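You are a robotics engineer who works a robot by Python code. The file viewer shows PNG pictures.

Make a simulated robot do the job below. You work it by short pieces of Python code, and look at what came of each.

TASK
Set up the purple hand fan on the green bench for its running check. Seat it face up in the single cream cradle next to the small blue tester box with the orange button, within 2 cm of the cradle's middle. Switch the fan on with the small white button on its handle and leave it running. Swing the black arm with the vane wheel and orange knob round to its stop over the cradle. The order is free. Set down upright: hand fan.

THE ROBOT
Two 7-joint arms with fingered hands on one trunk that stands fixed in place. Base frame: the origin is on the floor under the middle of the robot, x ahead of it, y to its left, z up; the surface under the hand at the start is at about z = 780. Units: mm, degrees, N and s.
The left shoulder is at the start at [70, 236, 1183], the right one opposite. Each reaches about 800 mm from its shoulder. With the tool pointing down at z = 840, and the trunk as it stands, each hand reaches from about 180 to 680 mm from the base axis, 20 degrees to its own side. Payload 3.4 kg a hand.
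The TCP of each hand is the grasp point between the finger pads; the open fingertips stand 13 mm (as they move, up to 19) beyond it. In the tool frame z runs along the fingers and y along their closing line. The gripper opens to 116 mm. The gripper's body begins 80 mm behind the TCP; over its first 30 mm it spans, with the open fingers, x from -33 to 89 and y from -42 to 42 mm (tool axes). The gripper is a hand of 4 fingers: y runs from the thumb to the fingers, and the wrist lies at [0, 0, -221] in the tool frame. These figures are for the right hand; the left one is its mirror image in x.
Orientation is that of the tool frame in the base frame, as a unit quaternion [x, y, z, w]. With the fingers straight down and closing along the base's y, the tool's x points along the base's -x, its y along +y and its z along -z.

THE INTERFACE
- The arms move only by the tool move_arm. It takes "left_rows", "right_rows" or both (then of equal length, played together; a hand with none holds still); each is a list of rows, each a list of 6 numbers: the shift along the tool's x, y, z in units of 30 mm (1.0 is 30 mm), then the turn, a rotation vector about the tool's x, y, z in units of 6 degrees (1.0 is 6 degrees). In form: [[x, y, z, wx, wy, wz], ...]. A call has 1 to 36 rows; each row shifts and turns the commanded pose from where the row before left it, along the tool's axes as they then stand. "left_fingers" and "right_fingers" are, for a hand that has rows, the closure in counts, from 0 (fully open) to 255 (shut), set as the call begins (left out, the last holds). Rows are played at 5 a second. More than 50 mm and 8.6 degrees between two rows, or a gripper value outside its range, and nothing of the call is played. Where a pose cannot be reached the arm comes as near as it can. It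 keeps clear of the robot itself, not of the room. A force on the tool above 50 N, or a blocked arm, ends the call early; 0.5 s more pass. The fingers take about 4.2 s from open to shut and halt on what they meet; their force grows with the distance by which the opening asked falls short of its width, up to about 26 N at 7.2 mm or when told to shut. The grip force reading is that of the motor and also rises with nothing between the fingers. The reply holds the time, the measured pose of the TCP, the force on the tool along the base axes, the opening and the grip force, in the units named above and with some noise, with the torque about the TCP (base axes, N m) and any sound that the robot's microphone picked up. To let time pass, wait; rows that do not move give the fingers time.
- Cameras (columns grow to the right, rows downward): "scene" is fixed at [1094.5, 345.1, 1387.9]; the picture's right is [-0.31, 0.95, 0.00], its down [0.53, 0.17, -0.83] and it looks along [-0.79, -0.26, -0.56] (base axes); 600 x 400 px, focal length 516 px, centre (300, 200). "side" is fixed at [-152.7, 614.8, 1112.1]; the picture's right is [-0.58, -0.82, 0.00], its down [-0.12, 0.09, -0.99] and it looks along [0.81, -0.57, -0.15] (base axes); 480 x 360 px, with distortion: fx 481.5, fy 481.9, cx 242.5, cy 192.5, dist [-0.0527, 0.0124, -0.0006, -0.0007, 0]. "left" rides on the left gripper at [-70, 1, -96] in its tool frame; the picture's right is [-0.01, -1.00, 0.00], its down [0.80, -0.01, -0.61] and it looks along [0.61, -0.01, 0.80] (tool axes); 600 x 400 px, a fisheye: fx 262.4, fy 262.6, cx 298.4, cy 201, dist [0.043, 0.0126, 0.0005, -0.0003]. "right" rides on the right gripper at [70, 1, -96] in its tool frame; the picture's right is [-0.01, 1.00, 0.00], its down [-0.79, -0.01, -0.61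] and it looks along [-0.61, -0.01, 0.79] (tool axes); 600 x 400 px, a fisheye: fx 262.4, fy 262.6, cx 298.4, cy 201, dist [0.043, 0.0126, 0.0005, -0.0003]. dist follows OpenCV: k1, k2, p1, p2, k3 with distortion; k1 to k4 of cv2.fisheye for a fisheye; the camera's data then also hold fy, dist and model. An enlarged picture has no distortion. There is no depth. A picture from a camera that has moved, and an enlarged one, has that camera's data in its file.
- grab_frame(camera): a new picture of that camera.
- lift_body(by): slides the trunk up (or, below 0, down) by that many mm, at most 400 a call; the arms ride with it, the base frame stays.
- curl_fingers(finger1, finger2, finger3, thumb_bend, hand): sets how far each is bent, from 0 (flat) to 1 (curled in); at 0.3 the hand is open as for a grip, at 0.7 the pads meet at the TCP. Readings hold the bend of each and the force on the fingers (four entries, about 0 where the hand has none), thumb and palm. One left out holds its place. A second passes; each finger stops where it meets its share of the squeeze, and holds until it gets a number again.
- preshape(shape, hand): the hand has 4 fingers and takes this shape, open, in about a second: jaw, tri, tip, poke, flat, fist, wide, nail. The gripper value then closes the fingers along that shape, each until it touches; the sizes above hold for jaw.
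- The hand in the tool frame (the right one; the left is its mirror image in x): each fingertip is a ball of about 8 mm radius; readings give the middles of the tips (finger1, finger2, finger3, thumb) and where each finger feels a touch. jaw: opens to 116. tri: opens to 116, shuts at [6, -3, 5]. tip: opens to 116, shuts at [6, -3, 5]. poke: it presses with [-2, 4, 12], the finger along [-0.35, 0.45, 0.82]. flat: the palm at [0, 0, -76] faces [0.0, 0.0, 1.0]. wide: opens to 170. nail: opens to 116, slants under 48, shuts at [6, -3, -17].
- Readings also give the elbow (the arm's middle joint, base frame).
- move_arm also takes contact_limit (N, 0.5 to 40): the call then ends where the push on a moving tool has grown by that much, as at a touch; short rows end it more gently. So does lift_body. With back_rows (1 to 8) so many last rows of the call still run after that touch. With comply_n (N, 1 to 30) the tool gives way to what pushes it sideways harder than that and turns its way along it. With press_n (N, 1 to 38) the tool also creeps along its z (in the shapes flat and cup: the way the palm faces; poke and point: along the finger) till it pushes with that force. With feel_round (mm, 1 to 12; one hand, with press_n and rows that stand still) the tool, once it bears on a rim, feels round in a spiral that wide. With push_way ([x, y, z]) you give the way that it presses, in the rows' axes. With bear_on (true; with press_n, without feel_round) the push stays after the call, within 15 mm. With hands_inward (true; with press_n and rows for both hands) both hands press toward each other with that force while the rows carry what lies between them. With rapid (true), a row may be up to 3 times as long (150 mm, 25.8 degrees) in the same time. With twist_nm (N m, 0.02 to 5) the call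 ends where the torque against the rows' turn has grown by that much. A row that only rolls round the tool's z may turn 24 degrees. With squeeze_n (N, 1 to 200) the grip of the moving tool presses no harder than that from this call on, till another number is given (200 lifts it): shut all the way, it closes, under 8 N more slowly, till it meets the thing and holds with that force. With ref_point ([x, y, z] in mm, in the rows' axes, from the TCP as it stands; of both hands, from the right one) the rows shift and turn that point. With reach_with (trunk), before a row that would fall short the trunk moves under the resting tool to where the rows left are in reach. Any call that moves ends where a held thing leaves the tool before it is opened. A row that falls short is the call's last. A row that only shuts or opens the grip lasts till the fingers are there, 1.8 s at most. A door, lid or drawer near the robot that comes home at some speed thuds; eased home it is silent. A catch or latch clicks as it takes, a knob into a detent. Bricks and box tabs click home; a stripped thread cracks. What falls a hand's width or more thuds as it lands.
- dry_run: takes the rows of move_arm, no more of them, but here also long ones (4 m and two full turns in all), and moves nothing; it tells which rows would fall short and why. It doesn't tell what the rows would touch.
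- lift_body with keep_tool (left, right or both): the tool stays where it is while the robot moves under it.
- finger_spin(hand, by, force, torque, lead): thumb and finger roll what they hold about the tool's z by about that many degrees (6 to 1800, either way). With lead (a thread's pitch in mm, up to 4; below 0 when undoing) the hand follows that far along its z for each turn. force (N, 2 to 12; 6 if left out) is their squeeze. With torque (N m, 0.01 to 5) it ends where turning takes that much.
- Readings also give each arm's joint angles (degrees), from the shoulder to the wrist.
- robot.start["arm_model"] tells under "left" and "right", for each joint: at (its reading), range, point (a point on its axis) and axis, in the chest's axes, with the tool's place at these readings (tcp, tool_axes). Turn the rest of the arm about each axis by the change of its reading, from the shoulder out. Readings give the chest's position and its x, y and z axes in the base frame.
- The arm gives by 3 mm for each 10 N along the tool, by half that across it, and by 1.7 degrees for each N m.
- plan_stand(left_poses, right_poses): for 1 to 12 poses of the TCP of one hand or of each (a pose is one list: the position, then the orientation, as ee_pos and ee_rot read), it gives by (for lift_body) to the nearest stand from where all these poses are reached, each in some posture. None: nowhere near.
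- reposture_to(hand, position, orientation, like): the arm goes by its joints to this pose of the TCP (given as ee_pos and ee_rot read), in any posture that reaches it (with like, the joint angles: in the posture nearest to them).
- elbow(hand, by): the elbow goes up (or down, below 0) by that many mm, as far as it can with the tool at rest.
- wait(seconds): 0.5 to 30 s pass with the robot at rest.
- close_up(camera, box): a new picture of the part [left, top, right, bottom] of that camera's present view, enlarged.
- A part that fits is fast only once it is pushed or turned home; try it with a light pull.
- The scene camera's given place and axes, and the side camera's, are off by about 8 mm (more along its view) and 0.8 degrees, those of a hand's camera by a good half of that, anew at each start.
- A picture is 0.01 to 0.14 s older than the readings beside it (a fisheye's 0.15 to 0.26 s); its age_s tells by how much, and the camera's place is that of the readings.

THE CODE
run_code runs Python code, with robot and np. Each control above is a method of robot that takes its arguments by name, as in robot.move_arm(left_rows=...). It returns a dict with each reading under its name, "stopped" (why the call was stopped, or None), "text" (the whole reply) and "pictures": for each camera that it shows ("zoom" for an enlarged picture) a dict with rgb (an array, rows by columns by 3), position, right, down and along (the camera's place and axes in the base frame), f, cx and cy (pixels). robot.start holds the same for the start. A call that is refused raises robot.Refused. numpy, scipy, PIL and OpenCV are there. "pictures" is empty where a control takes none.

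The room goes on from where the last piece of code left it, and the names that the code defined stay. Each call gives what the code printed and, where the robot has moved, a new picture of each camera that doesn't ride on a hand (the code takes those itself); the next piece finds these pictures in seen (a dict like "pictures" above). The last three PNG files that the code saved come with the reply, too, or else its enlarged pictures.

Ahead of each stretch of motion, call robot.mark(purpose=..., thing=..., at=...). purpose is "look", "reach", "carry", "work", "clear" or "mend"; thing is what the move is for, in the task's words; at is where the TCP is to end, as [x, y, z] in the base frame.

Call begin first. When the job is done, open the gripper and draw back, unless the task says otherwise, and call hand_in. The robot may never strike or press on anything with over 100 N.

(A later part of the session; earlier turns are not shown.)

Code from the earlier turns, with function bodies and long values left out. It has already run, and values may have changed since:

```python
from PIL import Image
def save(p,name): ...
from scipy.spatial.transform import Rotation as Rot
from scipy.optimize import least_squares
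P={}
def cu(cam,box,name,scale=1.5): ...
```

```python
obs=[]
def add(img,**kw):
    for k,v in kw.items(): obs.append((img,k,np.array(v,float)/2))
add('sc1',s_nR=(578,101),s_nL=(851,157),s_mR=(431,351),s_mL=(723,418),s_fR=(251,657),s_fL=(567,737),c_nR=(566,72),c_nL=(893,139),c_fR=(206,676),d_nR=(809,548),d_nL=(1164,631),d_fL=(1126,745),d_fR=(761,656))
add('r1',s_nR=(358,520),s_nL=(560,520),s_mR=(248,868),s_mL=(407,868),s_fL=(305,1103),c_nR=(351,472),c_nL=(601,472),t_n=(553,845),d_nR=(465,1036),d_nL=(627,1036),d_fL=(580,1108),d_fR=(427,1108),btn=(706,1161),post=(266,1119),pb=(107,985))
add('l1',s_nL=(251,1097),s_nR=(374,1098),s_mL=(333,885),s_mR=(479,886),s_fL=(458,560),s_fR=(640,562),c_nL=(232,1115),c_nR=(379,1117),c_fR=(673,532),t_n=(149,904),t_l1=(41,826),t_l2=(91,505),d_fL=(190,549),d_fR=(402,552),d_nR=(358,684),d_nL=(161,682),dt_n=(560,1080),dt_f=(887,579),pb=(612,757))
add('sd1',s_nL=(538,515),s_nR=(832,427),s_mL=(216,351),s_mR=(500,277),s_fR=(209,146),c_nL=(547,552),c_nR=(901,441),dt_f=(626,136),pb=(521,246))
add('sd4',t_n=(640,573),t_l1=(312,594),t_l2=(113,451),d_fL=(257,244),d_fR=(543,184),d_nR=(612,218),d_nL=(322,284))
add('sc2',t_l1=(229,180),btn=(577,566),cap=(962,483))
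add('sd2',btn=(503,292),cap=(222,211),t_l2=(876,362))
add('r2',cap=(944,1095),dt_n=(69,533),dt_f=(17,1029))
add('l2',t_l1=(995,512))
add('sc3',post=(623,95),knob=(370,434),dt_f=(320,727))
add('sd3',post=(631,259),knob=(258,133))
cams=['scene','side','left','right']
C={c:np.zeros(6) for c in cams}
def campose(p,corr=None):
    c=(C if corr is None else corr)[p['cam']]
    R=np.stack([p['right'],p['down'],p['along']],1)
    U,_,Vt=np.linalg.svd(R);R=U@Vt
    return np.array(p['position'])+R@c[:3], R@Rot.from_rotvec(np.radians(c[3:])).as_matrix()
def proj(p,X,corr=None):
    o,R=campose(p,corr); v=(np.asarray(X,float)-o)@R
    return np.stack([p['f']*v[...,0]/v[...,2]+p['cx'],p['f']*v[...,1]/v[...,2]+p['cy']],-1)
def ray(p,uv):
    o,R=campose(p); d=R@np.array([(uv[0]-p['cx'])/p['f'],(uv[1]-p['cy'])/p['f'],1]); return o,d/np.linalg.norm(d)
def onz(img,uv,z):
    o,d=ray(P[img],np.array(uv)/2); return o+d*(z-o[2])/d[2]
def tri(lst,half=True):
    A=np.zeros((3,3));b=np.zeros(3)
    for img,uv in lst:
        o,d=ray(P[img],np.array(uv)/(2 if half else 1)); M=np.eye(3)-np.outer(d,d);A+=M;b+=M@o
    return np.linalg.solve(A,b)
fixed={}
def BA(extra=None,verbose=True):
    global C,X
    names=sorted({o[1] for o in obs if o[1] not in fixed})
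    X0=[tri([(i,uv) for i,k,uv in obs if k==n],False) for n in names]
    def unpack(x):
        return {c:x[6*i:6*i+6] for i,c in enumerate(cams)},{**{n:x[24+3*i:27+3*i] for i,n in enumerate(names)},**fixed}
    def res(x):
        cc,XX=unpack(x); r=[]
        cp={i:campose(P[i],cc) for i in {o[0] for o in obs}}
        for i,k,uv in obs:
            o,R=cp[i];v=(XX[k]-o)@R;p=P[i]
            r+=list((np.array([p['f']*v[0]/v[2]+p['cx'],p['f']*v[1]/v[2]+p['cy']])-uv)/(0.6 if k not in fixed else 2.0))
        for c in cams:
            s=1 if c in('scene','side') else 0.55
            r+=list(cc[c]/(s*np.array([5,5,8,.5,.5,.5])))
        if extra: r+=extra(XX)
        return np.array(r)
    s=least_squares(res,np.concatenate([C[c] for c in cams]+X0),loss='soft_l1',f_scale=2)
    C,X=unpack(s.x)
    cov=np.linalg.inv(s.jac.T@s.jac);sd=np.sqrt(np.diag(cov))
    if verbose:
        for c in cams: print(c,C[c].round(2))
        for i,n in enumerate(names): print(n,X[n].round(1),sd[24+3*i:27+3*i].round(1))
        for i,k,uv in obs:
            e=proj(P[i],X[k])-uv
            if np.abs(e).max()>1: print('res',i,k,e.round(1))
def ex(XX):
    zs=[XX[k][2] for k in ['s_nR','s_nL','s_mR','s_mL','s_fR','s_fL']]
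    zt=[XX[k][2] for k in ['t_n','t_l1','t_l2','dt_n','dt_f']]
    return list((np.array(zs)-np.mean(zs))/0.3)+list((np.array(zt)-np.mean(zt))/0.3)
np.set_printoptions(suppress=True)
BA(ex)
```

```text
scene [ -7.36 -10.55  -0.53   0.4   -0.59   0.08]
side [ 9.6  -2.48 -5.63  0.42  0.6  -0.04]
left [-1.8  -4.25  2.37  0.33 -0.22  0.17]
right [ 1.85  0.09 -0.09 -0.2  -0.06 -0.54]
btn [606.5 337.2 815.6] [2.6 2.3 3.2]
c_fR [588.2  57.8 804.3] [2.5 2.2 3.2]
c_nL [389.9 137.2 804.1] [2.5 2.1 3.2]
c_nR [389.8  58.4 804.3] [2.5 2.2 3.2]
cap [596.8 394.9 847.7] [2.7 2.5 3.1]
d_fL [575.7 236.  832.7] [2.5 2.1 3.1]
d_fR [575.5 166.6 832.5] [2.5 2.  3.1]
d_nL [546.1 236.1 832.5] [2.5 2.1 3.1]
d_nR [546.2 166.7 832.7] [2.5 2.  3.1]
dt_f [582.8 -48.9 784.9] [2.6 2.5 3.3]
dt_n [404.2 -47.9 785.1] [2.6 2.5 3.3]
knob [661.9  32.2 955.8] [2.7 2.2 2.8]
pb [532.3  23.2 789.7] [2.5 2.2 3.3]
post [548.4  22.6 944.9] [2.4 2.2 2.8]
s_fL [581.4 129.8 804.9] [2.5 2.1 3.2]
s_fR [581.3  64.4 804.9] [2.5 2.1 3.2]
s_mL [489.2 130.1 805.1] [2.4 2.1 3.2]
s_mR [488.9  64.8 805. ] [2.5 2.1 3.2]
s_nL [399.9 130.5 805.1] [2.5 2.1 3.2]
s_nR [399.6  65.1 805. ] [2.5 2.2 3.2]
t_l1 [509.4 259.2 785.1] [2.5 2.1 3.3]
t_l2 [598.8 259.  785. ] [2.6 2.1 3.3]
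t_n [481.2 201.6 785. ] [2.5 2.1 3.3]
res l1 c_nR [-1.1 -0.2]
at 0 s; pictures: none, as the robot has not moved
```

```python
print('handle blk R top', tri([('sc1',(548,144)),('sd1',(700,318))]).round(1), tri([('sc1',(591,154)),('sd1',(655,330))]).round(1), tri([('sc1',(552,219)),('sd1',(567,290))]).round(1),tri([('sc1',(508,210)),('sd1',(611,279))]).round(1))
print('handle blk L top', tri([('sc1',(749,187)),('sd1',(491,376))]).round(1), tri([('sc1',(794,197)),('sd1',(443,389))]).round(1), tri([('sc1',(760,266)),('sd1',(357,346))]).round(1))
zb=tri([('sc1',(591,154)),('sd1',(655,330))])[2]
for n,uvs in dict(headR=[(303,449),(349,460),(298,547),(250,536)],headL=[(637,528),(687,540),(642,632),(592,620)],end=[(313,624),(505,671),(487,712),(291,662)],dR=[(355,425),(385,411),(409,440),(378,454)],dL=[(611,486),(659,475),(671,498),(622,510)]).items():
    print(n,[onz('sc1',uv,zb).round(1).tolist() for uv in uvs])
print('pad',tri([('sc1',(662,361)),('sd1',(329,336))]).round(1))
zp=tri([('sc1',(662,361)),('sd1',(329,336))])[2]
print([onz('sc1',(525,330),zp).round(1),onz('sd1',(522,430),zp).round(1),onz('sd1',(659,391),zp).round(1)])
print('hole',[onz('sc1',uv,804.2).round(1).tolist() for uv in [(414,487),(608,532),(537,683)]])
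print('fan handle top', [onz('sc2',uv,814).round(1).tolist() for uv in [(188,476),(770,530),(178,580),(775,641)]])
print('display',tri([('sc2',(693,582)),('sd2',(419,318))]).round(1))
print('logo',tri([('sc2',(247,539)),('sd2',(742,244))]).round(1))
cu('scene',[395,100,545,200],'sc4')
cu('side',[75,110,215,185],'sd5')
cu('scene',[55,110,205,210],'sc5')
def tipsW(r,h):
    R=Rot.from_quat(r[h+'_ee_rot']).as_matrix()
    return np.array(r[h+'_ee_pos'])+np.array(r[h+'_fingertips'])@R.T
from PIL import ImageDraw
def overlay(img,pts=None,rad=None,lines=(),name=None):
    p=P[img];im=Image.fromarray(np.asarray(p['rgb']).astype(np.uint8));im=im.resize((im.width*2,im.height*2),Image.LANCZOS);d=ImageDraw.Draw(im)
    if pts is not None:
        for x in pts:
            u=proj(p,x)*2;o,R=campose(p);r=2*p['f']*rad/((x-o)@R[:,2]) if rad else 3
            d.ellipse([u[0]-r,u[1]-r,u[0]+r,u[1]+r],outline=(255,0,0))
    for L in lines:
        u=proj(p,np.array(L))*2; d.line([tuple(a) for a in u],fill=(255,255,0))
    im.save((name or img)+'.png')
overlay('sc4',tipsW(robot.start,'left'),8);overlay('sd5',tipsW(robot.start,'left'),8);overlay('sc5',tipsW(robot.start,'right'),8)
```

```text
handle blk R top [429.2  69.1 816.2] [429.5  79.3 816.2] [453.2  79.1 816.4] [453.1  68.9 816.2]
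handle blk L top [429.5 116.2 816.2] [429.7 126.5 816.2] [453.5 126.4 816.3]
headR [[535.6, 56.3, 816.2], [535.7, 66.4, 816.2], [561.4, 66.4, 816.2], [561.6, 56.2, 816.2]]
headL [[535.7, 127.9, 816.2], [535.7, 138.4, 816.2], [561.7, 138.2, 816.2], [561.8, 128.0, 816.2]]
end [[579.5, 77.4, 816.2], [579.4, 116.9, 816.2], [590.1, 117.4, 816.2], [590.0, 77.3, 816.2]]
dR [[525.9, 63.6, 816.2], [520.2, 67.8, 816.2], [526.5, 75.7, 816.2], [532.3, 71.3, 816.2]]
dL [[526.2, 119.0, 816.2], [520.3, 127.1, 816.2], [525.7, 131.5, 816.2], [531.9, 123.4, 816.2]]
pad [478.8 113.  807.3]
[array([478.9,  82.3, 807.3]), array([425.3, 112.8, 807.3]), array([425. ,  82.1, 807.3])]
hole [[527.3, 76.5, 804.2], [527.1, 118.4, 804.2], [569.8, 119.3, 804.2]]
fan handle top [[607.2, 270.2, 814.0], [587.2, 367.7, 814.0], [629.3, 273.3, 814.0], [610.1, 370.8, 814.0]]
display [603.2 356.  815.3]
logo [614.9 282.2 811.4]
at 0 s; pictures: sc4.png, sd5.png, sc5.png
```

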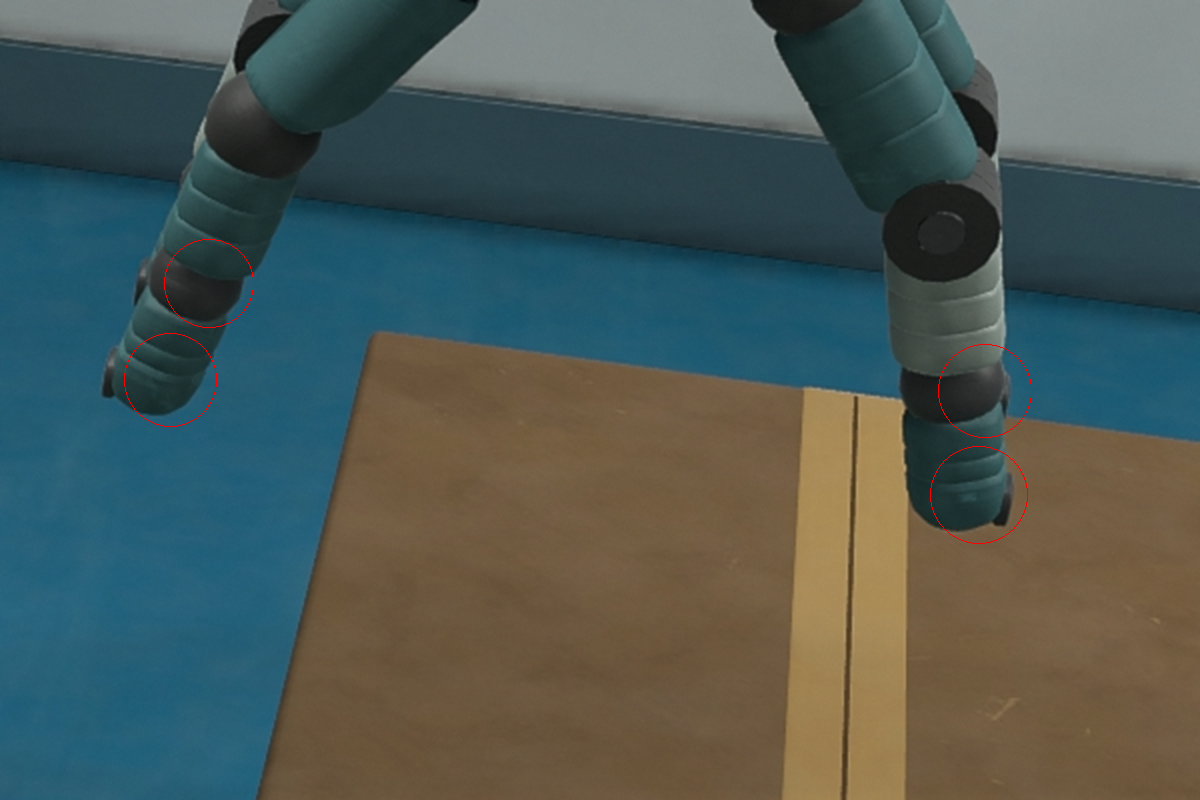

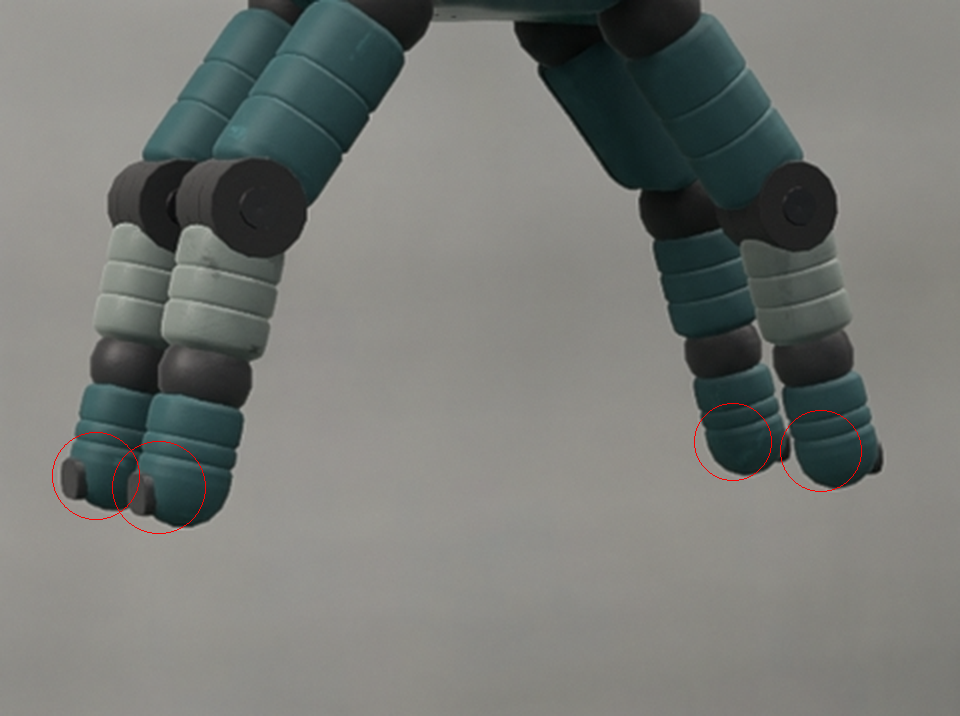

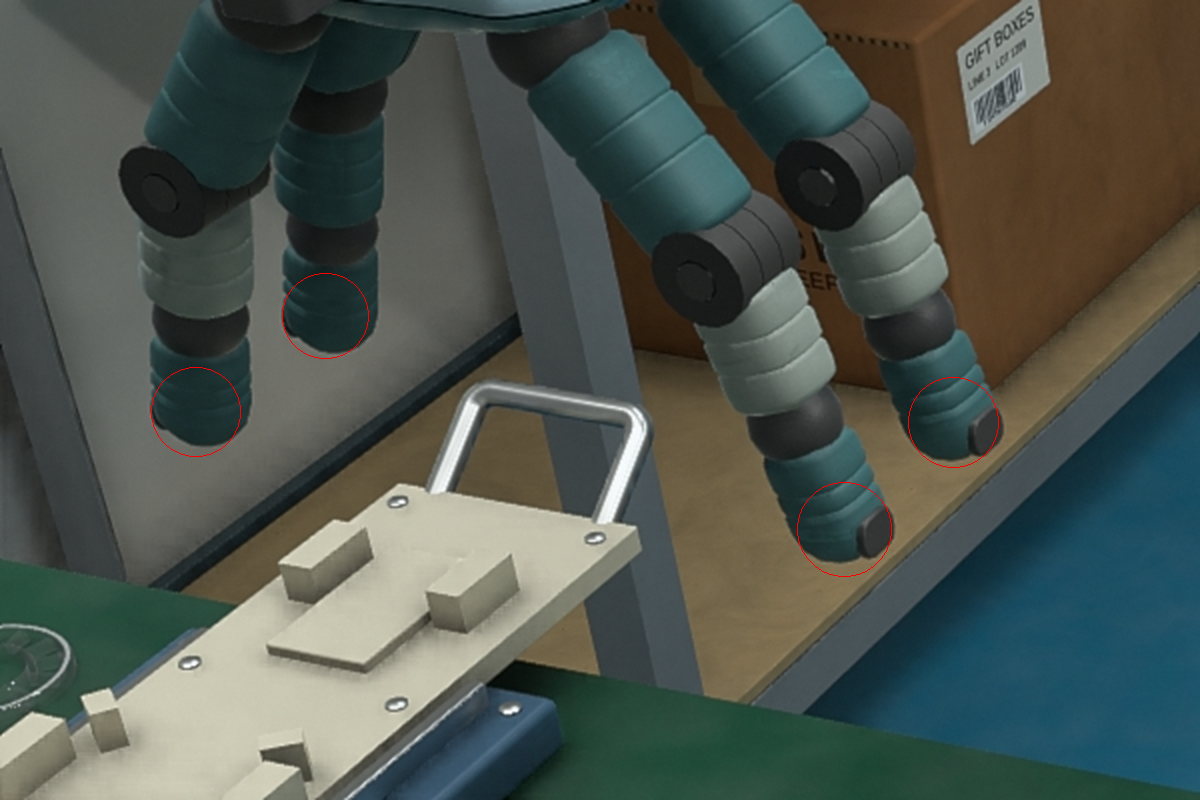

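```python
TL=tipsW(robot.start,'left');TR=tipsW(robot.start,'right')
for i in range(4): fixed['L%d'%i]=TL[i];fixed['R%d'%i]=TR[i]
add('sc4',L3=(158,369),L0=(955,484))
add('sd5',L0=(119,467),L1=(187,481),L3=(745,437),L2=(836,447))
add('sc5',R0=(946,417),R1=(839,517),R2=(204,401),R3=(333,311))
BA(ex)
```

```text
scene [-4.94 -8.33 -6.08  0.4  -0.65  0.1 ]
side [  6.95  -1.11 -11.6    0.41   0.63  -0.07]
left [-5.23 -5.17  2.19  0.33 -0.21  0.16]
right [ 2.21  0.42  0.71 -0.22 -0.07 -0.56]
btn [608.1 340.6 812.8] [0.8 0.6 0.8]
c_fR [589.7  59.2 801.5] [0.8 0.6 0.9]
c_nL [390.1 139.1 801.3] [1.  0.5 0.8]
c_nR [390.   59.7 801.5] [1.  0.5 0.8]
cap [598.3 398.7 845.1] [0.9 0.6 0.7]
d_fL [577.2 238.7 830. ] [0.8 0.5 0.7]
d_fR [577.  168.7 829.9] [0.8 0.5 0.8]
d_nL [547.4 238.7 829.8] [0.8 0.5 0.7]
d_nR [547.4 168.8 830. ] [0.8 0.5 0.7]
dt_f [584.3 -48.3 781.9] [0.9 0.7 0.9]
dt_n [404.5 -47.3 782.1] [1.2 0.8 0.9]
knob [663.9  33.5 954. ] [0.7 0.8 0.7]
pb [533.5  24.3 786.8] [0.9 0.6 0.9]
post [549.6  23.8 943.1] [0.8 0.6 0.6]
s_fL [582.9 131.7 802. ] [0.8 0.5 0.8]
s_fR [582.8  65.8 802.1] [0.8 0.6 0.8]
s_mL [490.  132.  802.2] [0.9 0.5 0.8]
s_mR [489.8  66.2 802.2] [0.9 0.5 0.8]
s_nL [400.1 132.4 802.3] [1.  0.5 0.8]
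s_nR [399.9  66.5 802.2] [1.  0.5 0.8]
t_l1 [510.4 262.  782.1] [0.9 0.4 0.8]
t_l2 [600.4 261.7 782. ] [0.8 0.5 0.8]
t_n [482.  204.  781.9] [0.9 0.5 0.8]
res l1 c_nR [-1.  -0.2]
res sc4 L3 [-2.3  0.8]
res sd5 L0 [-0.2  1.1]
res sd5 L1 [-2.3 -0.1]
res sd5 L3 [ 1.3 -0.2]
res sc5 R0 [ 2.9 -2. ]
res sc5 R1 [2.4 1.2]
res sc5 R2 [-1.6  1.2]
res sc5 R3 [-1.9 -1.4]
at 0 s; pictures: none, as the robot has not moved
```

```python
print('handle blk R top', tri([('sc1',(548,144)),('sd1',(700,318))]).round(1), tri([('sc1',(591,154)),('sd1',(655,330))]).round(1), tri([('sc1',(552,219)),('sd1',(567,290))]).round(1),tri([('sc1',(508,210)),('sd1',(611,279))]).round(1))
print('handle blk L top', tri([('sc1',(749,187)),('sd1',(491,376))]).round(1), tri([('sc1',(794,197)),('sd1',(443,389))]).round(1), tri([('sc1',(760,266)),('sd1',(357,346))]).round(1))
zb=tri([('sc1',(591,154)),('sd1',(655,330))])[2]
for n,uvs in dict(headR=[(303,449),(349,460),(298,547),(250,536)],headL=[(637,528),(687,540),(642,632),(592,620)],end=[(313,624),(505,671),(487,712),(291,662)],dR=[(355,425),(385,411),(409,440),(378,454)],dL=[(611,486),(659,475),(671,498),(622,510)]).items():
    print(n,[onz('sc1',uv,zb).round(1).tolist() for uv in uvs])
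print('pad',tri([('sc1',(662,361)),('sd1',(329,336))]).round(1))
print('hole',[onz('sc1',uv,801.4).round(1).tolist() for uv in [(414,487),(608,532),(537,683)]])
print('box',[onz('l1',uv,829.7).round(1).tolist() for uv in [(188,321),(526,326),(320,884),(75,882)]])
print('display',tri([('sc2',(693,582)),('sd2',(419,318))]).round(1))
print('logo',tri([('sc2',(247,539)),('sd2',(742,244))]).round(1))
def circ(c,r,n=np.array([0,0,1.]),N=180):
    n=n/np.linalg.norm(n);a=np.cross(n,[0,1,0]);a/=np.linalg.norm(a);b=np.cross(n,a);t=np.linspace(0,2*np.pi,N)
    return np.array(c)+r*(np.outer(np.cos(t),a)+np.outer(np.sin(t),b))
def fitcirc(data,x0):
    def r(x):
        cs=circ(x[:3],x[3],np.array([x[4],x[5],1]),N=3000);out=[]
        for img,uvs in data:
            u=proj(P[img],cs)*2
            out+=[np.min(np.linalg.norm(u-np.array(q),axis=1)) for q in uvs]
        return out
    s=least_squares(r,x0,diff_step=None,x_scale=[1,1,1,1,.02,.02]);return s.x,s.fun
x,f=fitcirc([('sc2',[(779,480),(800,416),(860,377),(930,366),(1030,385),(1110,447),(1142,535),(1110,611),(1000,646),(900,628),(810,560)]),('sd2',[(63,249),(100,214),(230,187),(340,197),(380,226),(340,259),(200,281),(100,272)])],[598,399,841,29,0,0])
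print(x.round(3),f.round(1))
```

```text
handle blk R top [429.7  70.5 813.5] [430.   80.8 813.5] [453.8  80.6 813.7] [453.8  70.3 813.5]
handle blk L top [430.  117.9 813.5] [430.2 128.4 813.5] [454.2 128.3 813.5]
headR [[536.8, 57.7, 813.5], [536.9, 67.8, 813.5], [562.8, 67.8, 813.5], [563.0, 57.5, 813.5]]
headL [[536.9, 129.8, 813.5], [536.9, 140.3, 813.5], [563.1, 140.2, 813.5], [563.2, 129.9, 813.5]]
end [[581.0, 78.9, 813.5], [580.9, 118.7, 813.5], [591.7, 119.2, 813.5], [591.5, 78.9, 813.5]]
dR [[527.0, 65.0, 813.5], [521.2, 69.2, 813.5], [527.7, 77.2, 813.5], [533.4, 72.7, 813.5]]
dL [[527.3, 120.9, 813.5], [521.4, 129.0, 813.5], [526.8, 133.4, 813.5], [533.1, 125.3, 813.5]]
pad [479.6 114.7 804.4]
hole [[528.5, 78.0, 801.4], [528.2, 120.2, 801.4], [571.2, 121.1, 801.4]]
box [[619.4, 253.7, 829.7], [619.0, 155.4, 829.7], [490.0, 154.8, 829.7], [490.2, 256.0, 829.7]]
display [604.8 359.5 812.4]
logo [616.6 285.2 808.5]
[598.353 398.846 840.642  28.956   0.011  -0.06 ] [0.3 0.2 2.  1.4 3.1 1.1 2.  1.  1.3 1.2 0.2 0.2 1.7 1.7 0.9 0.6 0.6 0.6
 0.5]
at 0 s; pictures: none, as the robot has not moved
```

```python
def fanR(yaw,pitch,roll=0): return Rot.from_euler('ZYX',[yaw,-pitch,roll],degrees=True).as_matrix()
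def fanlines(o,R,w=16.5,zt=33,zb=5,L=128,ch=4):
    T=lambda a: o+np.array(a,float)@R.T
    Ls=[T(circ([0,0,59.5],29)),T(circ([0,0,0],25)),T(circ([0,0,11],29))]
    for s in(1,-1):
        for y,z in[(w-ch,zt),(w,(zt+zb)/2),(w-ch,zb)]:
            Ls.append(T([[-25,s*y,z],[-L,s*y,z]]))
    sec=[(w-ch,zt),(w,zt-ch),(w,zb+ch),(w-ch,zb),(-w+ch,zb),(-w,zb+ch),(-w,zt-ch),(-w+ch,zt),(w-ch,zt)]
    Ls.append(T([[-L,y,z] for y,z in sec]))
    Ls.append(T([[-25,0,zt],[-L,0,zt]]))
    return Ls
Rf=fanR(99.4,3.0); of=np.array([598.35,398.85,840.6])-Rf[:,2]*59.5
print(of,(X['btn']-of)@Rf,(X['cap']-of)@Rf)
# seam lines on both sides
def seam(img,uvs,s,w):
    out=[]
    for uv in uvs:
        o,d=ray(P[img],np.array(uv)/2);o=(o-of)@Rf;d=d@Rf;out.append((o+d*(s*w-o[1])/d[1]).round(1))
    return out
for w in(15.5,16.5,17.5):
    print(w,seam('sc2',[(181,666),(781,729)],-1,w),seam('sd2',[(826,318),(388,432)],1,w))
for i in['sc2','sd2','r2']: overlay(i,lines=fanlines(of,Rf),name='o_'+i)
```

```text
[597.84140469 401.92217525 781.18154268] [-60.43072274  -0.09804147  34.8128416 ] [ 0.07158279  0.03981029 64.00141377]
15.5 [array([-126.8,  -15.5,   18.2]), array([-25.9, -15.5,  16.9])] [array([-128.6,   15.5,   18.7]), array([-26.7,  15.5,  17.8])]
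16.5 [array([-126.7,  -16.5,   19.5]), array([-26.1, -16.5,  18.2])] [array([-128. ,   16.5,   19.1]), array([-26.1,  16.5,  18.3])]
17.5 [array([-126.7,  -17.5,   20.8]), array([-26.3, -17.5,  19.5])] [array([-127.3,   17.5,   19.5]), array([-25.6,  17.5,  18.7])]
at 0 s; pictures: o_sc2.png, o_sd2.png, o_r2.png
```

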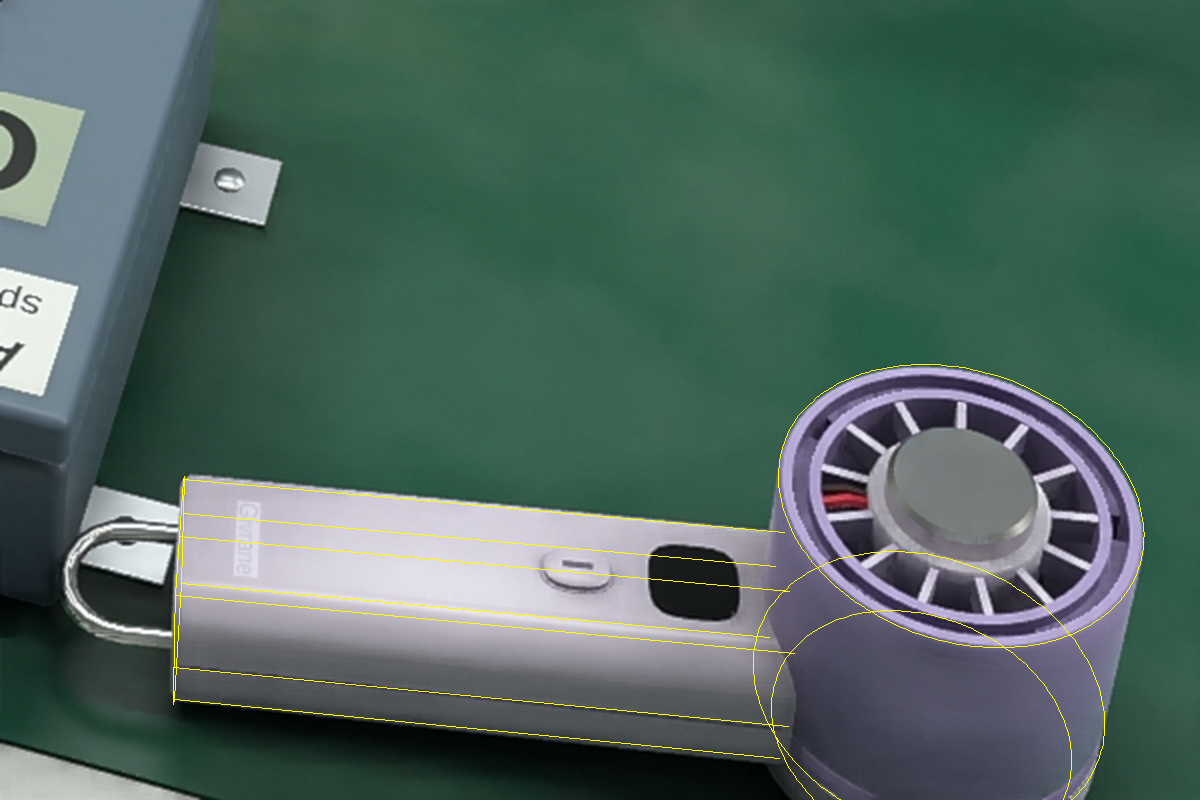

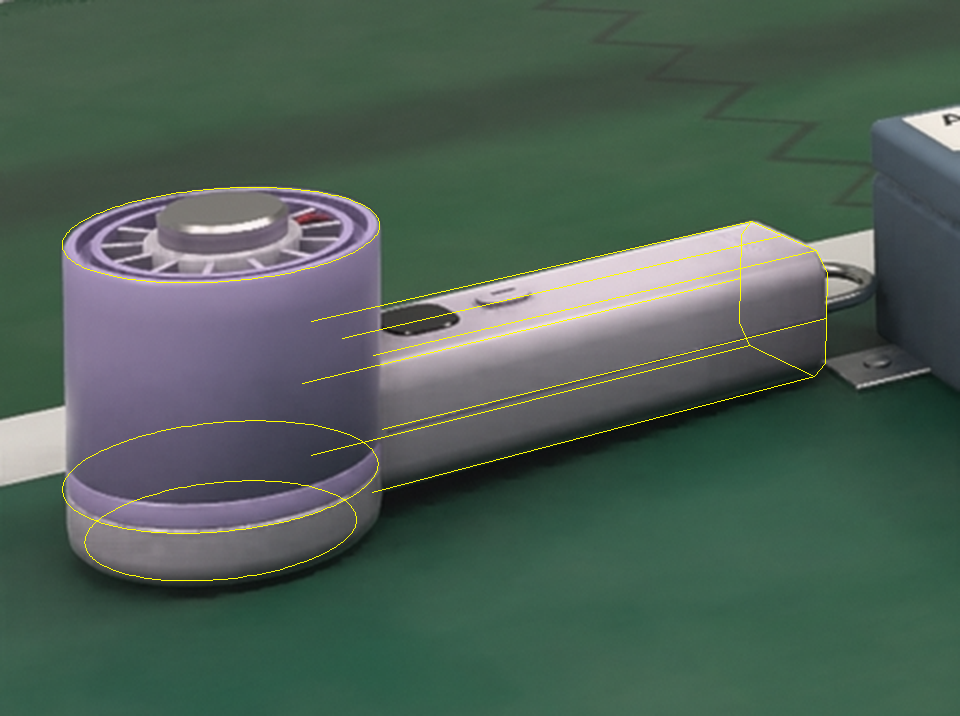

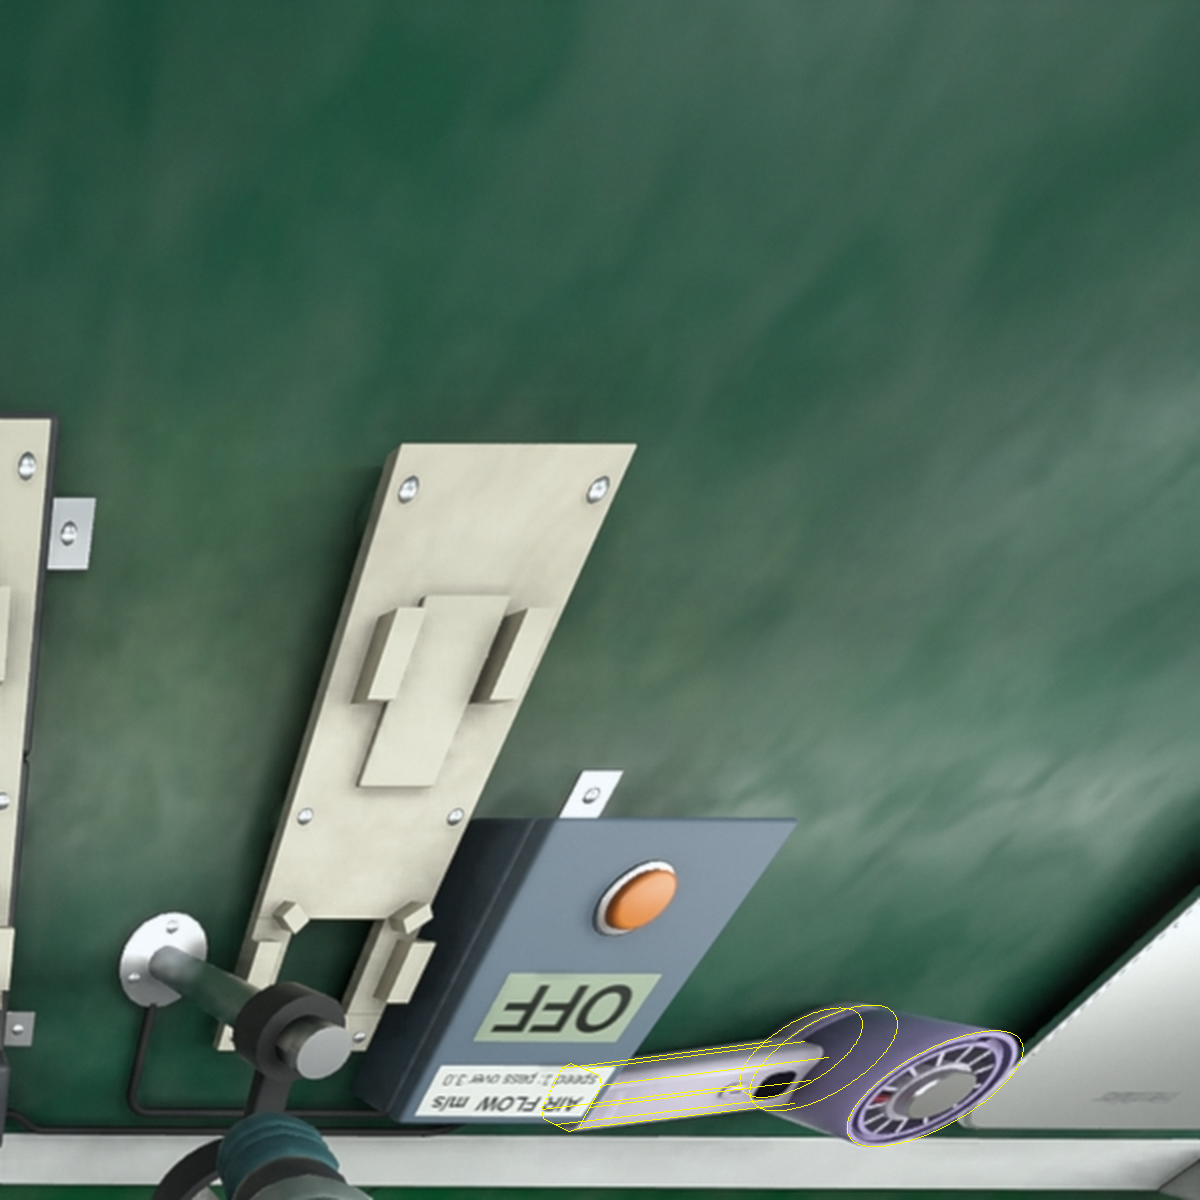

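```python
from scipy.spatial.transform import Slerp
Rf=fanR(99.4,2.5); of=np.array([598.35,398.85,840.6])-Rf[:,2]*59.5
last=robot.start
def pose(r,h): return np.array(r[h+'_ee_pos'],float),Rot.from_quat(r[h+'_ee_rot']).as_matrix()
def torows(p0,R0,poses):
    rows=[]
    for p,R in poses:
        rows.append(list(R0.T@(p-p0)/30)+list(np.degrees(Rot.from_matrix(R0.T@R).as_rotvec())/6));p0,R0=p,R
    return [[float(a) for a in r] for r in rows]
def bez(ctrl,t):
    c=[np.array(a,float) for a in ctrl]
    while len(c)>1: c=[(1-t)*a+t*b for a,b in zip(c[:-1],c[1:])]
    return c[0]
def path(ctrl,R0,R1,n,rot=(0,1),ease=0.6):
    ts=np.linspace(0,1,400);pts=np.array([bez(ctrl,t) for t in ts]);s=np.r_[0,np.cumsum(np.linalg.norm(np.diff(pts,axis=0),axis=1))];s/=s[-1]
    sl=Slerp([0,1],Rot.from_matrix([R0,R1]));out=[]
    for k in range(1,n+1):
        u=k/n;u=(1-ease)*u+ease*(3*u*u-2*u**3)
        w=np.clip((u-rot[0])/(rot[1]-rot[0]),0,1)
        out.append((bez(ctrl,np.interp(u,s,ts)),sl(w).as_matrix()))
    return out
def chk(rows):
    a=np.array(rows);print(len(rows),'rows, max mm',(np.linalg.norm(a[:,:3],axis=1).max()*30).round(1),'deg',(np.linalg.norm(a[:,3:],axis=1).max()*6).round(1))
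FL=np.diag([1.,-1,-1])
Rg=Rf@FL; pg=of+Rf@np.array([-60.5,0,27.0])
ppre=pg+Rf[:,2]*65
p0,R0=pose(last,'left')
A1=path([p0,[560,342,1030],[608,337,960],ppre],R0,Rg,15,rot=(0,0.95))
rows=torows(p0,R0,A1);chk(rows)
Rp=fanR(0,0)@FL
full=A1+[(pg,Rg),(pg+[0,0,100],Rg),(np.array([540,230,910.]),fanR(50,1)@FL),(np.array([489.5,99,900]),Rp),(np.array([489.5,99,828]),Rp)]
print(pg,robot.dry_run(left_rows=torows(p0,R0,full))['text'])
```

```text
15 rows, max mm 26.0 deg 7.3
[607.99028018 340.61778799 805.49195986] left hand would fall short: row 11, 12, 13, 14, 15, 16, 17, 18, 19, 20 (row 11: joint 1, 2 at its end (1 is at the shoulder); short by 24.0 mm and 7.0 degrees; another posture of the arm reaches the last pose; with reach_with the robot looks for a place from which the rows are in reach)
left fingertips at the last pose, as now bent (base frame): [[469.0, 34.0, 823.0], [507.0, 34.0, 823.0], [507.0, 166.0, 823.0], [469.0, 166.0, 823.0]]
at 0 s; pictures: scene, side
```

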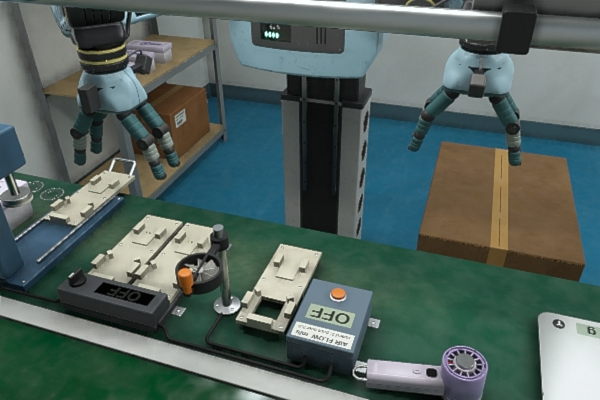

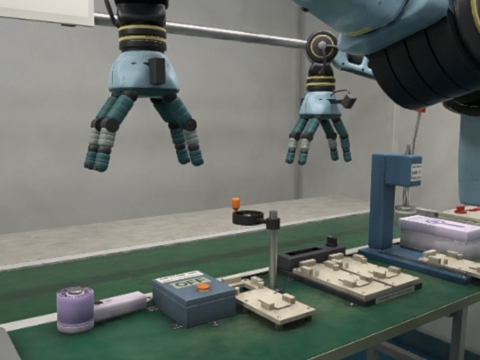

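```python
AM=robot.start['arm_model']
def FK(h,q,r=None,full=False):
    r=r or last;m=AM[h];R=np.eye(3);t=np.zeros(3);pts=[]
    for i in range(7):
        a=np.array(m['axis'][i]);a/=np.linalg.norm(a);p=np.array(m['point'][i]);pts.append(R@p+t)
        Ri=Rot.from_rotvec(a*np.radians(q[i]-m['at'][i])).as_matrix()
        t=t+R@(p-Ri@p);R=R@Ri
    cp=np.array(r['chest position']);cR=np.array(r['chest axes']).T
    pos=cp+cR@(R@np.array(m['tcp'])+t);Rt=cR@R@np.array(m['tool_axes']).T
    return (pos,Rt,[cp+cR@p for p in pts]) if full else (pos,Rt)
def IK(h,p,R,q0,w=0.02):
    rg=np.array(AM[h]['range'])
    def f(q):
        a,b=FK(h,q);return np.r_[a-p,np.degrees(Rot.from_matrix(b.T@R).as_rotvec())*5,w*(q-q0)]
    s=least_squares(f,np.clip(q0,rg[:,0]+4,rg[:,1]-4),bounds=(rg[:,0]+3,rg[:,1]-3));return s.x,np.linalg.norm(s.fun[:6])
qs=np.array(last['left_joint angles'])
print(FK('left',qs))
ppre=pg+Rf[:,2]*110
for q0 in ([40,50,-30,70,100,-60,40],[50,30,-50,60,110,-70,40],[30,70,-10,70,100,-70,40],[80,50,-70,70,100,-70,40],[50,30,-50,60,-70,70,-140],qs):
    q,e=IK('left',ppre,Rg,np.array(q0,float));print('pre',q.round(0),round(e,1),FK('left',q,full=True)[2][3].round(0))
    q2,e=IK('left',pg,Rg,q);print('  g',q2.round(0),round(e,1))
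    q3,e=IK('left',np.array([540,230,910.]),fanR(50,1)@FL,q2)
    q3,e=IK('left',np.array([489.5,99,828]),Rp,q3);print('  p',q3.round(0),round(e,1),FK('left',q3,full=True)[2][3].round(0))
    print('  way',[FK('left',qs+(q-qs)*u)[0].round(0).tolist() for u in(.2,.4,.6,.8)])
```

```text
(array([ 413.56381923,  349.63394375, 1071.25471468]), array([[-1.00001289, -0.00050968,  0.00143367],
       [-0.00051433,  1.00000036, -0.00034042],
       [-0.00143353, -0.00034161, -1.0000135 ]]))
pre [ 73.  33. -62.  49.  65. -95.  21.] 0.0 [ 308.  362. 1127.]
  g [ 66.  25. -64.  33.  63. -81.  14.] 0.0
  p [ 63.  27. -77.  86.  66. -88. -34.] 0.0 [ 300.  337. 1072.]
  way [[431.0, 463.0, 1057.0], [445.0, 507.0, 986.0], [485.0, 474.0, 910.0], [545.0, 401.0, 880.0]]
pre [ 78.  34. -74.  49.  74. -91.  22.] 0.0 [ 308.  367. 1142.]
  g [ 69.  26. -75.  33.  73. -78.  15.] 0.0
  p [ 69.  28. -85.  86.  72. -83. -32.] 0.0 [ 308.  340. 1094.]
  way [[428.0, 459.0, 1051.0], [442.0, 495.0, 975.0], [483.0, 456.0, 901.0], [542.0, 386.0, 874.0]]
pre [ 70.  31. -53.  49.  57. -98.  19.] 0.0 [ 308.  356. 1115.]
  g [ 64.  24. -55.  33.  56. -82.  13.] 0.0
  p [ 58.  26. -71.  86.  61. -91. -35.] 0.0 [ 293.  332. 1056.]
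  way [[434.0, 466.0, 1061.0], [447.0, 516.0, 993.0], [487.0, 488.0, 917.0], [547.0, 413.0, 883.0]]
pre [ 84.  35. -87.  49.  84. -87.  23.] 0.0 [ 309.  369. 1159.]
  g [ 73.  27. -88.  33.  84. -75.  16.] 0.0
  p [ 75.  28. -94.  86.  78. -78. -30.] 0.0 [ 316.  340. 1118.]
  way [[425.0, 455.0, 1044.0], [439.0, 481.0, 964.0], [481.0, 433.0, 890.0], [539.0, 367.0, 867.0]]
pre [  78.   34.  -74.   49. -106.   91. -158.] 0.0 [ 308.  367. 1142.]
  g [  69.   26.  -75.   33. -107.   78. -165.] 0.0
  p [ 112.   12. -144.  107.  -99.   38. -169.] 84.6 [ 331.  276. 1264.]
  way [[565.0, 546.0, 1134.0], [623.0, 606.0, 1176.0], [677.0, 459.0, 1117.0], [658.0, 290.0, 969.0]]
pre [-63. 144.  33.  71. 124. -60.  25.] 40.0 [ 287.  383. 1268.]
  g [-63. 144.  21.  81. 126. -41.  27.] 87.2
  p [-63. 144.  41. 110. 101. -44. -28.] 91.4 [ 287.  381. 1270.]
  way [[448.0, 359.0, 1054.0], [483.0, 363.0, 1031.0], [518.0, 362.0, 1003.0], [550.0, 355.0, 969.0]]
at 0 s; pictures: none, as the robot has not moved
```

```python
P['S0']=dict(robot.start['pictures']['scene'],cam='scene');P['D0']=dict(robot.start['pictures']['side'],cam='side')
o1,d1=ray(P['S0'],(450,22));o2,d2=ray(P['D0'],(240,35))
s=np.linalg.solve(np.array([[d1[0],-d2[0]],[d1[2],-d2[2]]]),(o2-o1)[[0,2]]);print('rail',o1+s[0]*d1,o2+s[1]*d2)
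for pp in([590,338,990],[605,335,975],[560,340,1010]):
    pp=np.array(pp,float)
    q,e=IK('left',pp,Rg,np.array([60,45,-55,60,70,-90,25.]));print(pp,q.round(0),e)
    for u in np.linspace(.1,.9,9):
        a,b=FK('left',qs+(q-qs)*u);t=a+np.array(last['left_fingertips'])@b.T
        print('   ',a.round(0),'tilt',np.degrees(np.arccos(-b[2,2])).round(0),'lowest tip',t[:,2].min().round(0))
```

```text
rail [ 657.86991774  318.30205639 1289.64145983] [ 657.86991774   27.51038379 1289.64145983]
[590. 338. 990.] [  77.   38.  -58.   59.   66. -105.   25.] 0.003288359290219794
    [ 422.  408. 1076.] tilt 5.0 lowest tip 1068.0
    [ 424.  454. 1066.] tilt 8.0 lowest tip 1054.0
    [ 427.  483. 1044.] tilt 11.0 lowest tip 1028.0
    [ 435.  494. 1014.] tilt 13.0 lowest tip 996.0
    [452. 488. 984.] tilt 15.0 lowest tip 964.0
    [475. 468. 960.] tilt 15.0 lowest tip 940.0
    [503. 437. 946.] tilt 14.0 lowest tip 928.0
    [533. 403. 946.] tilt 11.0 lowest tip 931.0
    [562. 369. 960.] tilt 6.0 lowest tip 950.0
[605. 335. 975.] [  77.   34.  -59.   52.   64. -103.   22.] 0.006181593625832148
    [ 425.  411. 1077.] tilt 5.0 lowest tip 1067.0
    [ 428.  460. 1065.] tilt 9.0 lowest tip 1052.0
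    [ 432.  492. 1039.] tilt 13.0 lowest tip 1022.0
    [ 442.  503. 1005.] tilt 15.0 lowest tip 986.0
    [460. 495. 971.] tilt 16.0 lowest tip 950.0
    [485. 472. 943.] tilt 17.0 lowest tip 922.0
    [514. 438. 928.] tilt 15.0 lowest tip 908.0
    [545. 401. 927.] tilt 12.0 lowest tip 911.0
    [576. 365. 942.] tilt 6.0 lowest tip 932.0
[ 560.  340. 1010.] [  75.   44.  -55.   71.   69. -110.   29.] 0.002519638401343452
    [ 417.  402. 1076.] tilt 4.0 lowest tip 1068.0
    [ 417.  442. 1068.] tilt 7.0 lowest tip 1058.0
    [ 418.  468. 1050.] tilt 9.0 lowest tip 1037.0
    [ 424.  478. 1026.] tilt 11.0 lowest tip 1011.0
    [ 437.  474. 1002.] tilt 12.0 lowest tip 985.0
    [457. 457. 983.] tilt 12.0 lowest tip 965.0
    [481. 432. 972.] tilt 12.0 lowest tip 956.0
    [508. 401. 972.] tilt 9.0 lowest tip 959.0
    [535. 370. 985.] tilt 5.0 lowest tip 976.0
at 0 s; pictures: none, as the robot has not moved
```

```python
cu('scene',[300,0,600,200],'sc6')
cu('side',[0,0,240,180],'sd6')
cu('side',[240,0,480,180],'sd7')
```

```text
at 0 s; pictures: sc6.png, sd6.png, sd7.png
```

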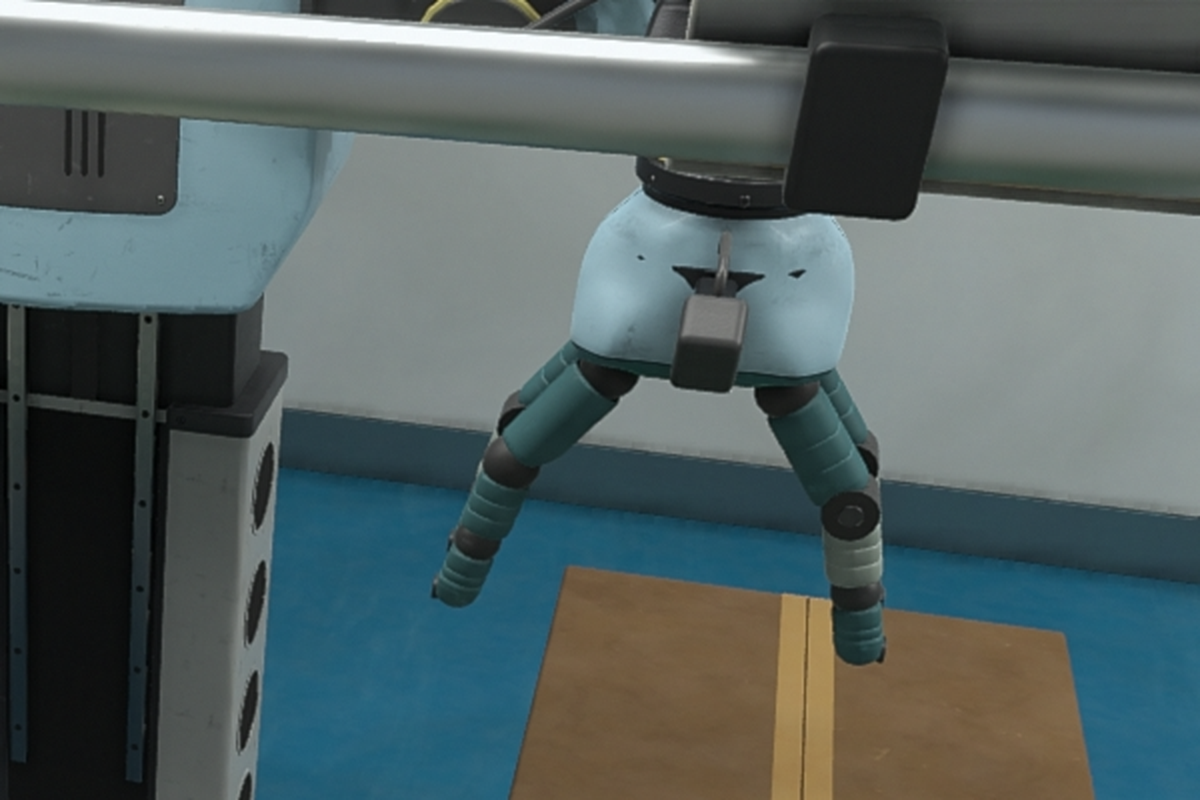

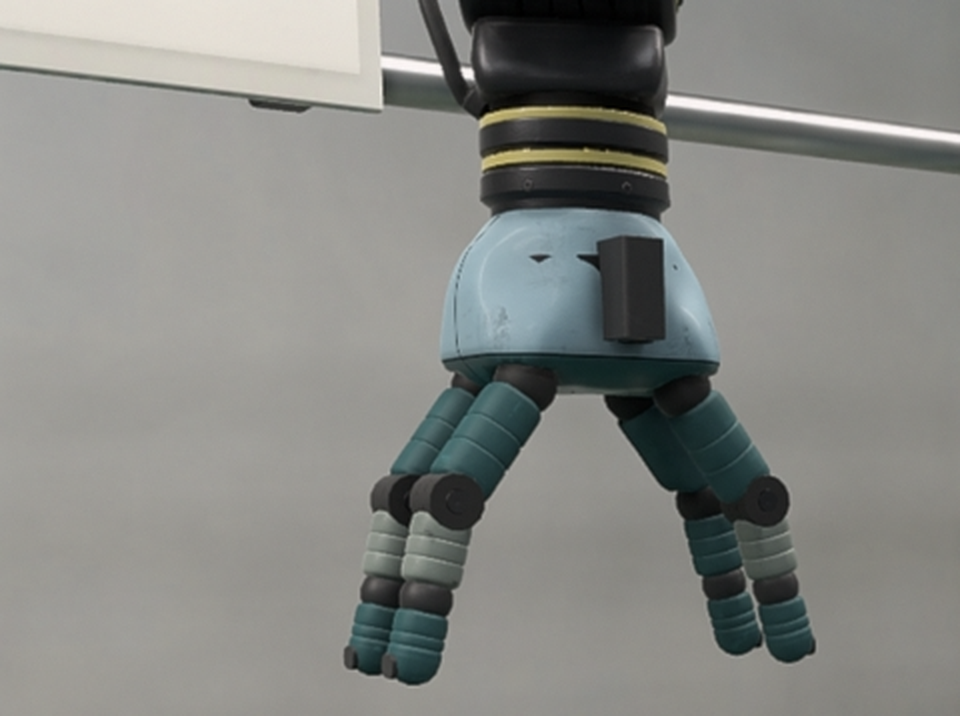

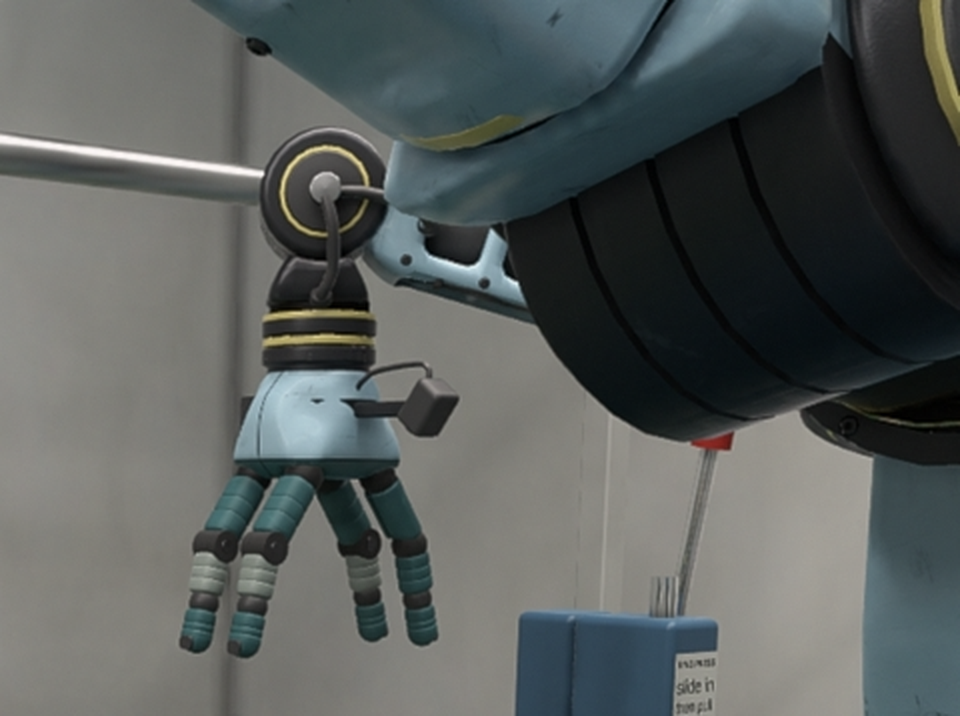

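```python
print('board corner',tri([('sc6',(662,165)),('sd6',(380,110))]))
def xz(a,b):
    o1,d1=ray(P[a[0]],np.array(a[1])/2);o2,d2=ray(P[b[0]],np.array(b[1])/2)
    s=np.linalg.solve(np.array([[d1[0],-d2[0]],[d1[2],-d2[2]]]),(o2-o1)[[0,2]]);return (o1+s[0]*d1).round(0)
print('rail',xz(('sc6',(400,80)),('sd6',(800,131))),'board edge',xz(('sc6',(1100,207)),('sd6',(150,86))))
pp=np.array([580,338,975.])
qlike,e=IK('left',pp,Rg,np.array([60,45,-55,60,70,-90,25.]));print(qlike.round(0),e)
for u in np.linspace(.1,1,10):
    a,b,J=FK('left',qs+(qlike-qs)*u,full=True);t=a+np.array(last['left_fingertips'])@b.T
    print('   ',a.round(0),'wrist',J[5].round(0),'lowest tip',t[:,2].min().round(0))
```

```text
board corner [ 651.50331016  332.48599885 1273.66413856]
rail [ 670.  280. 1291.] board edge [ 645.  416. 1271.]
[  74.   40.  -57.   64.   66. -105.   27.] 0.0019646076943342235
    [ 421.  405. 1075.] wrist [ 405.  413. 1295.] lowest tip 1066.0
    [ 422.  449. 1064.] wrist [ 397.  465. 1283.] lowest tip 1052.0
    [ 424.  477. 1041.] wrist [ 395.  503. 1259.] lowest tip 1027.0
    [ 432.  489. 1012.] wrist [ 403.  525. 1229.] lowest tip 996.0
    [446. 483. 983.] wrist [ 422.  528. 1198.] lowest tip 964.0
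    [468. 464. 958.] wrist [ 451.  514. 1173.] lowest tip 939.0
    [494. 436. 943.] wrist [ 486.  484. 1159.] lowest tip 926.0
    [523. 403. 940.] wrist [ 523.  441. 1158.] lowest tip 926.0
    [552. 369. 950.] wrist [ 556.  388. 1171.] lowest tip 941.0
    [580. 338. 975.] wrist [ 582.  329. 1196.] lowest tip 969.0
at 0 s; pictures: none, as the robot has not moved
```

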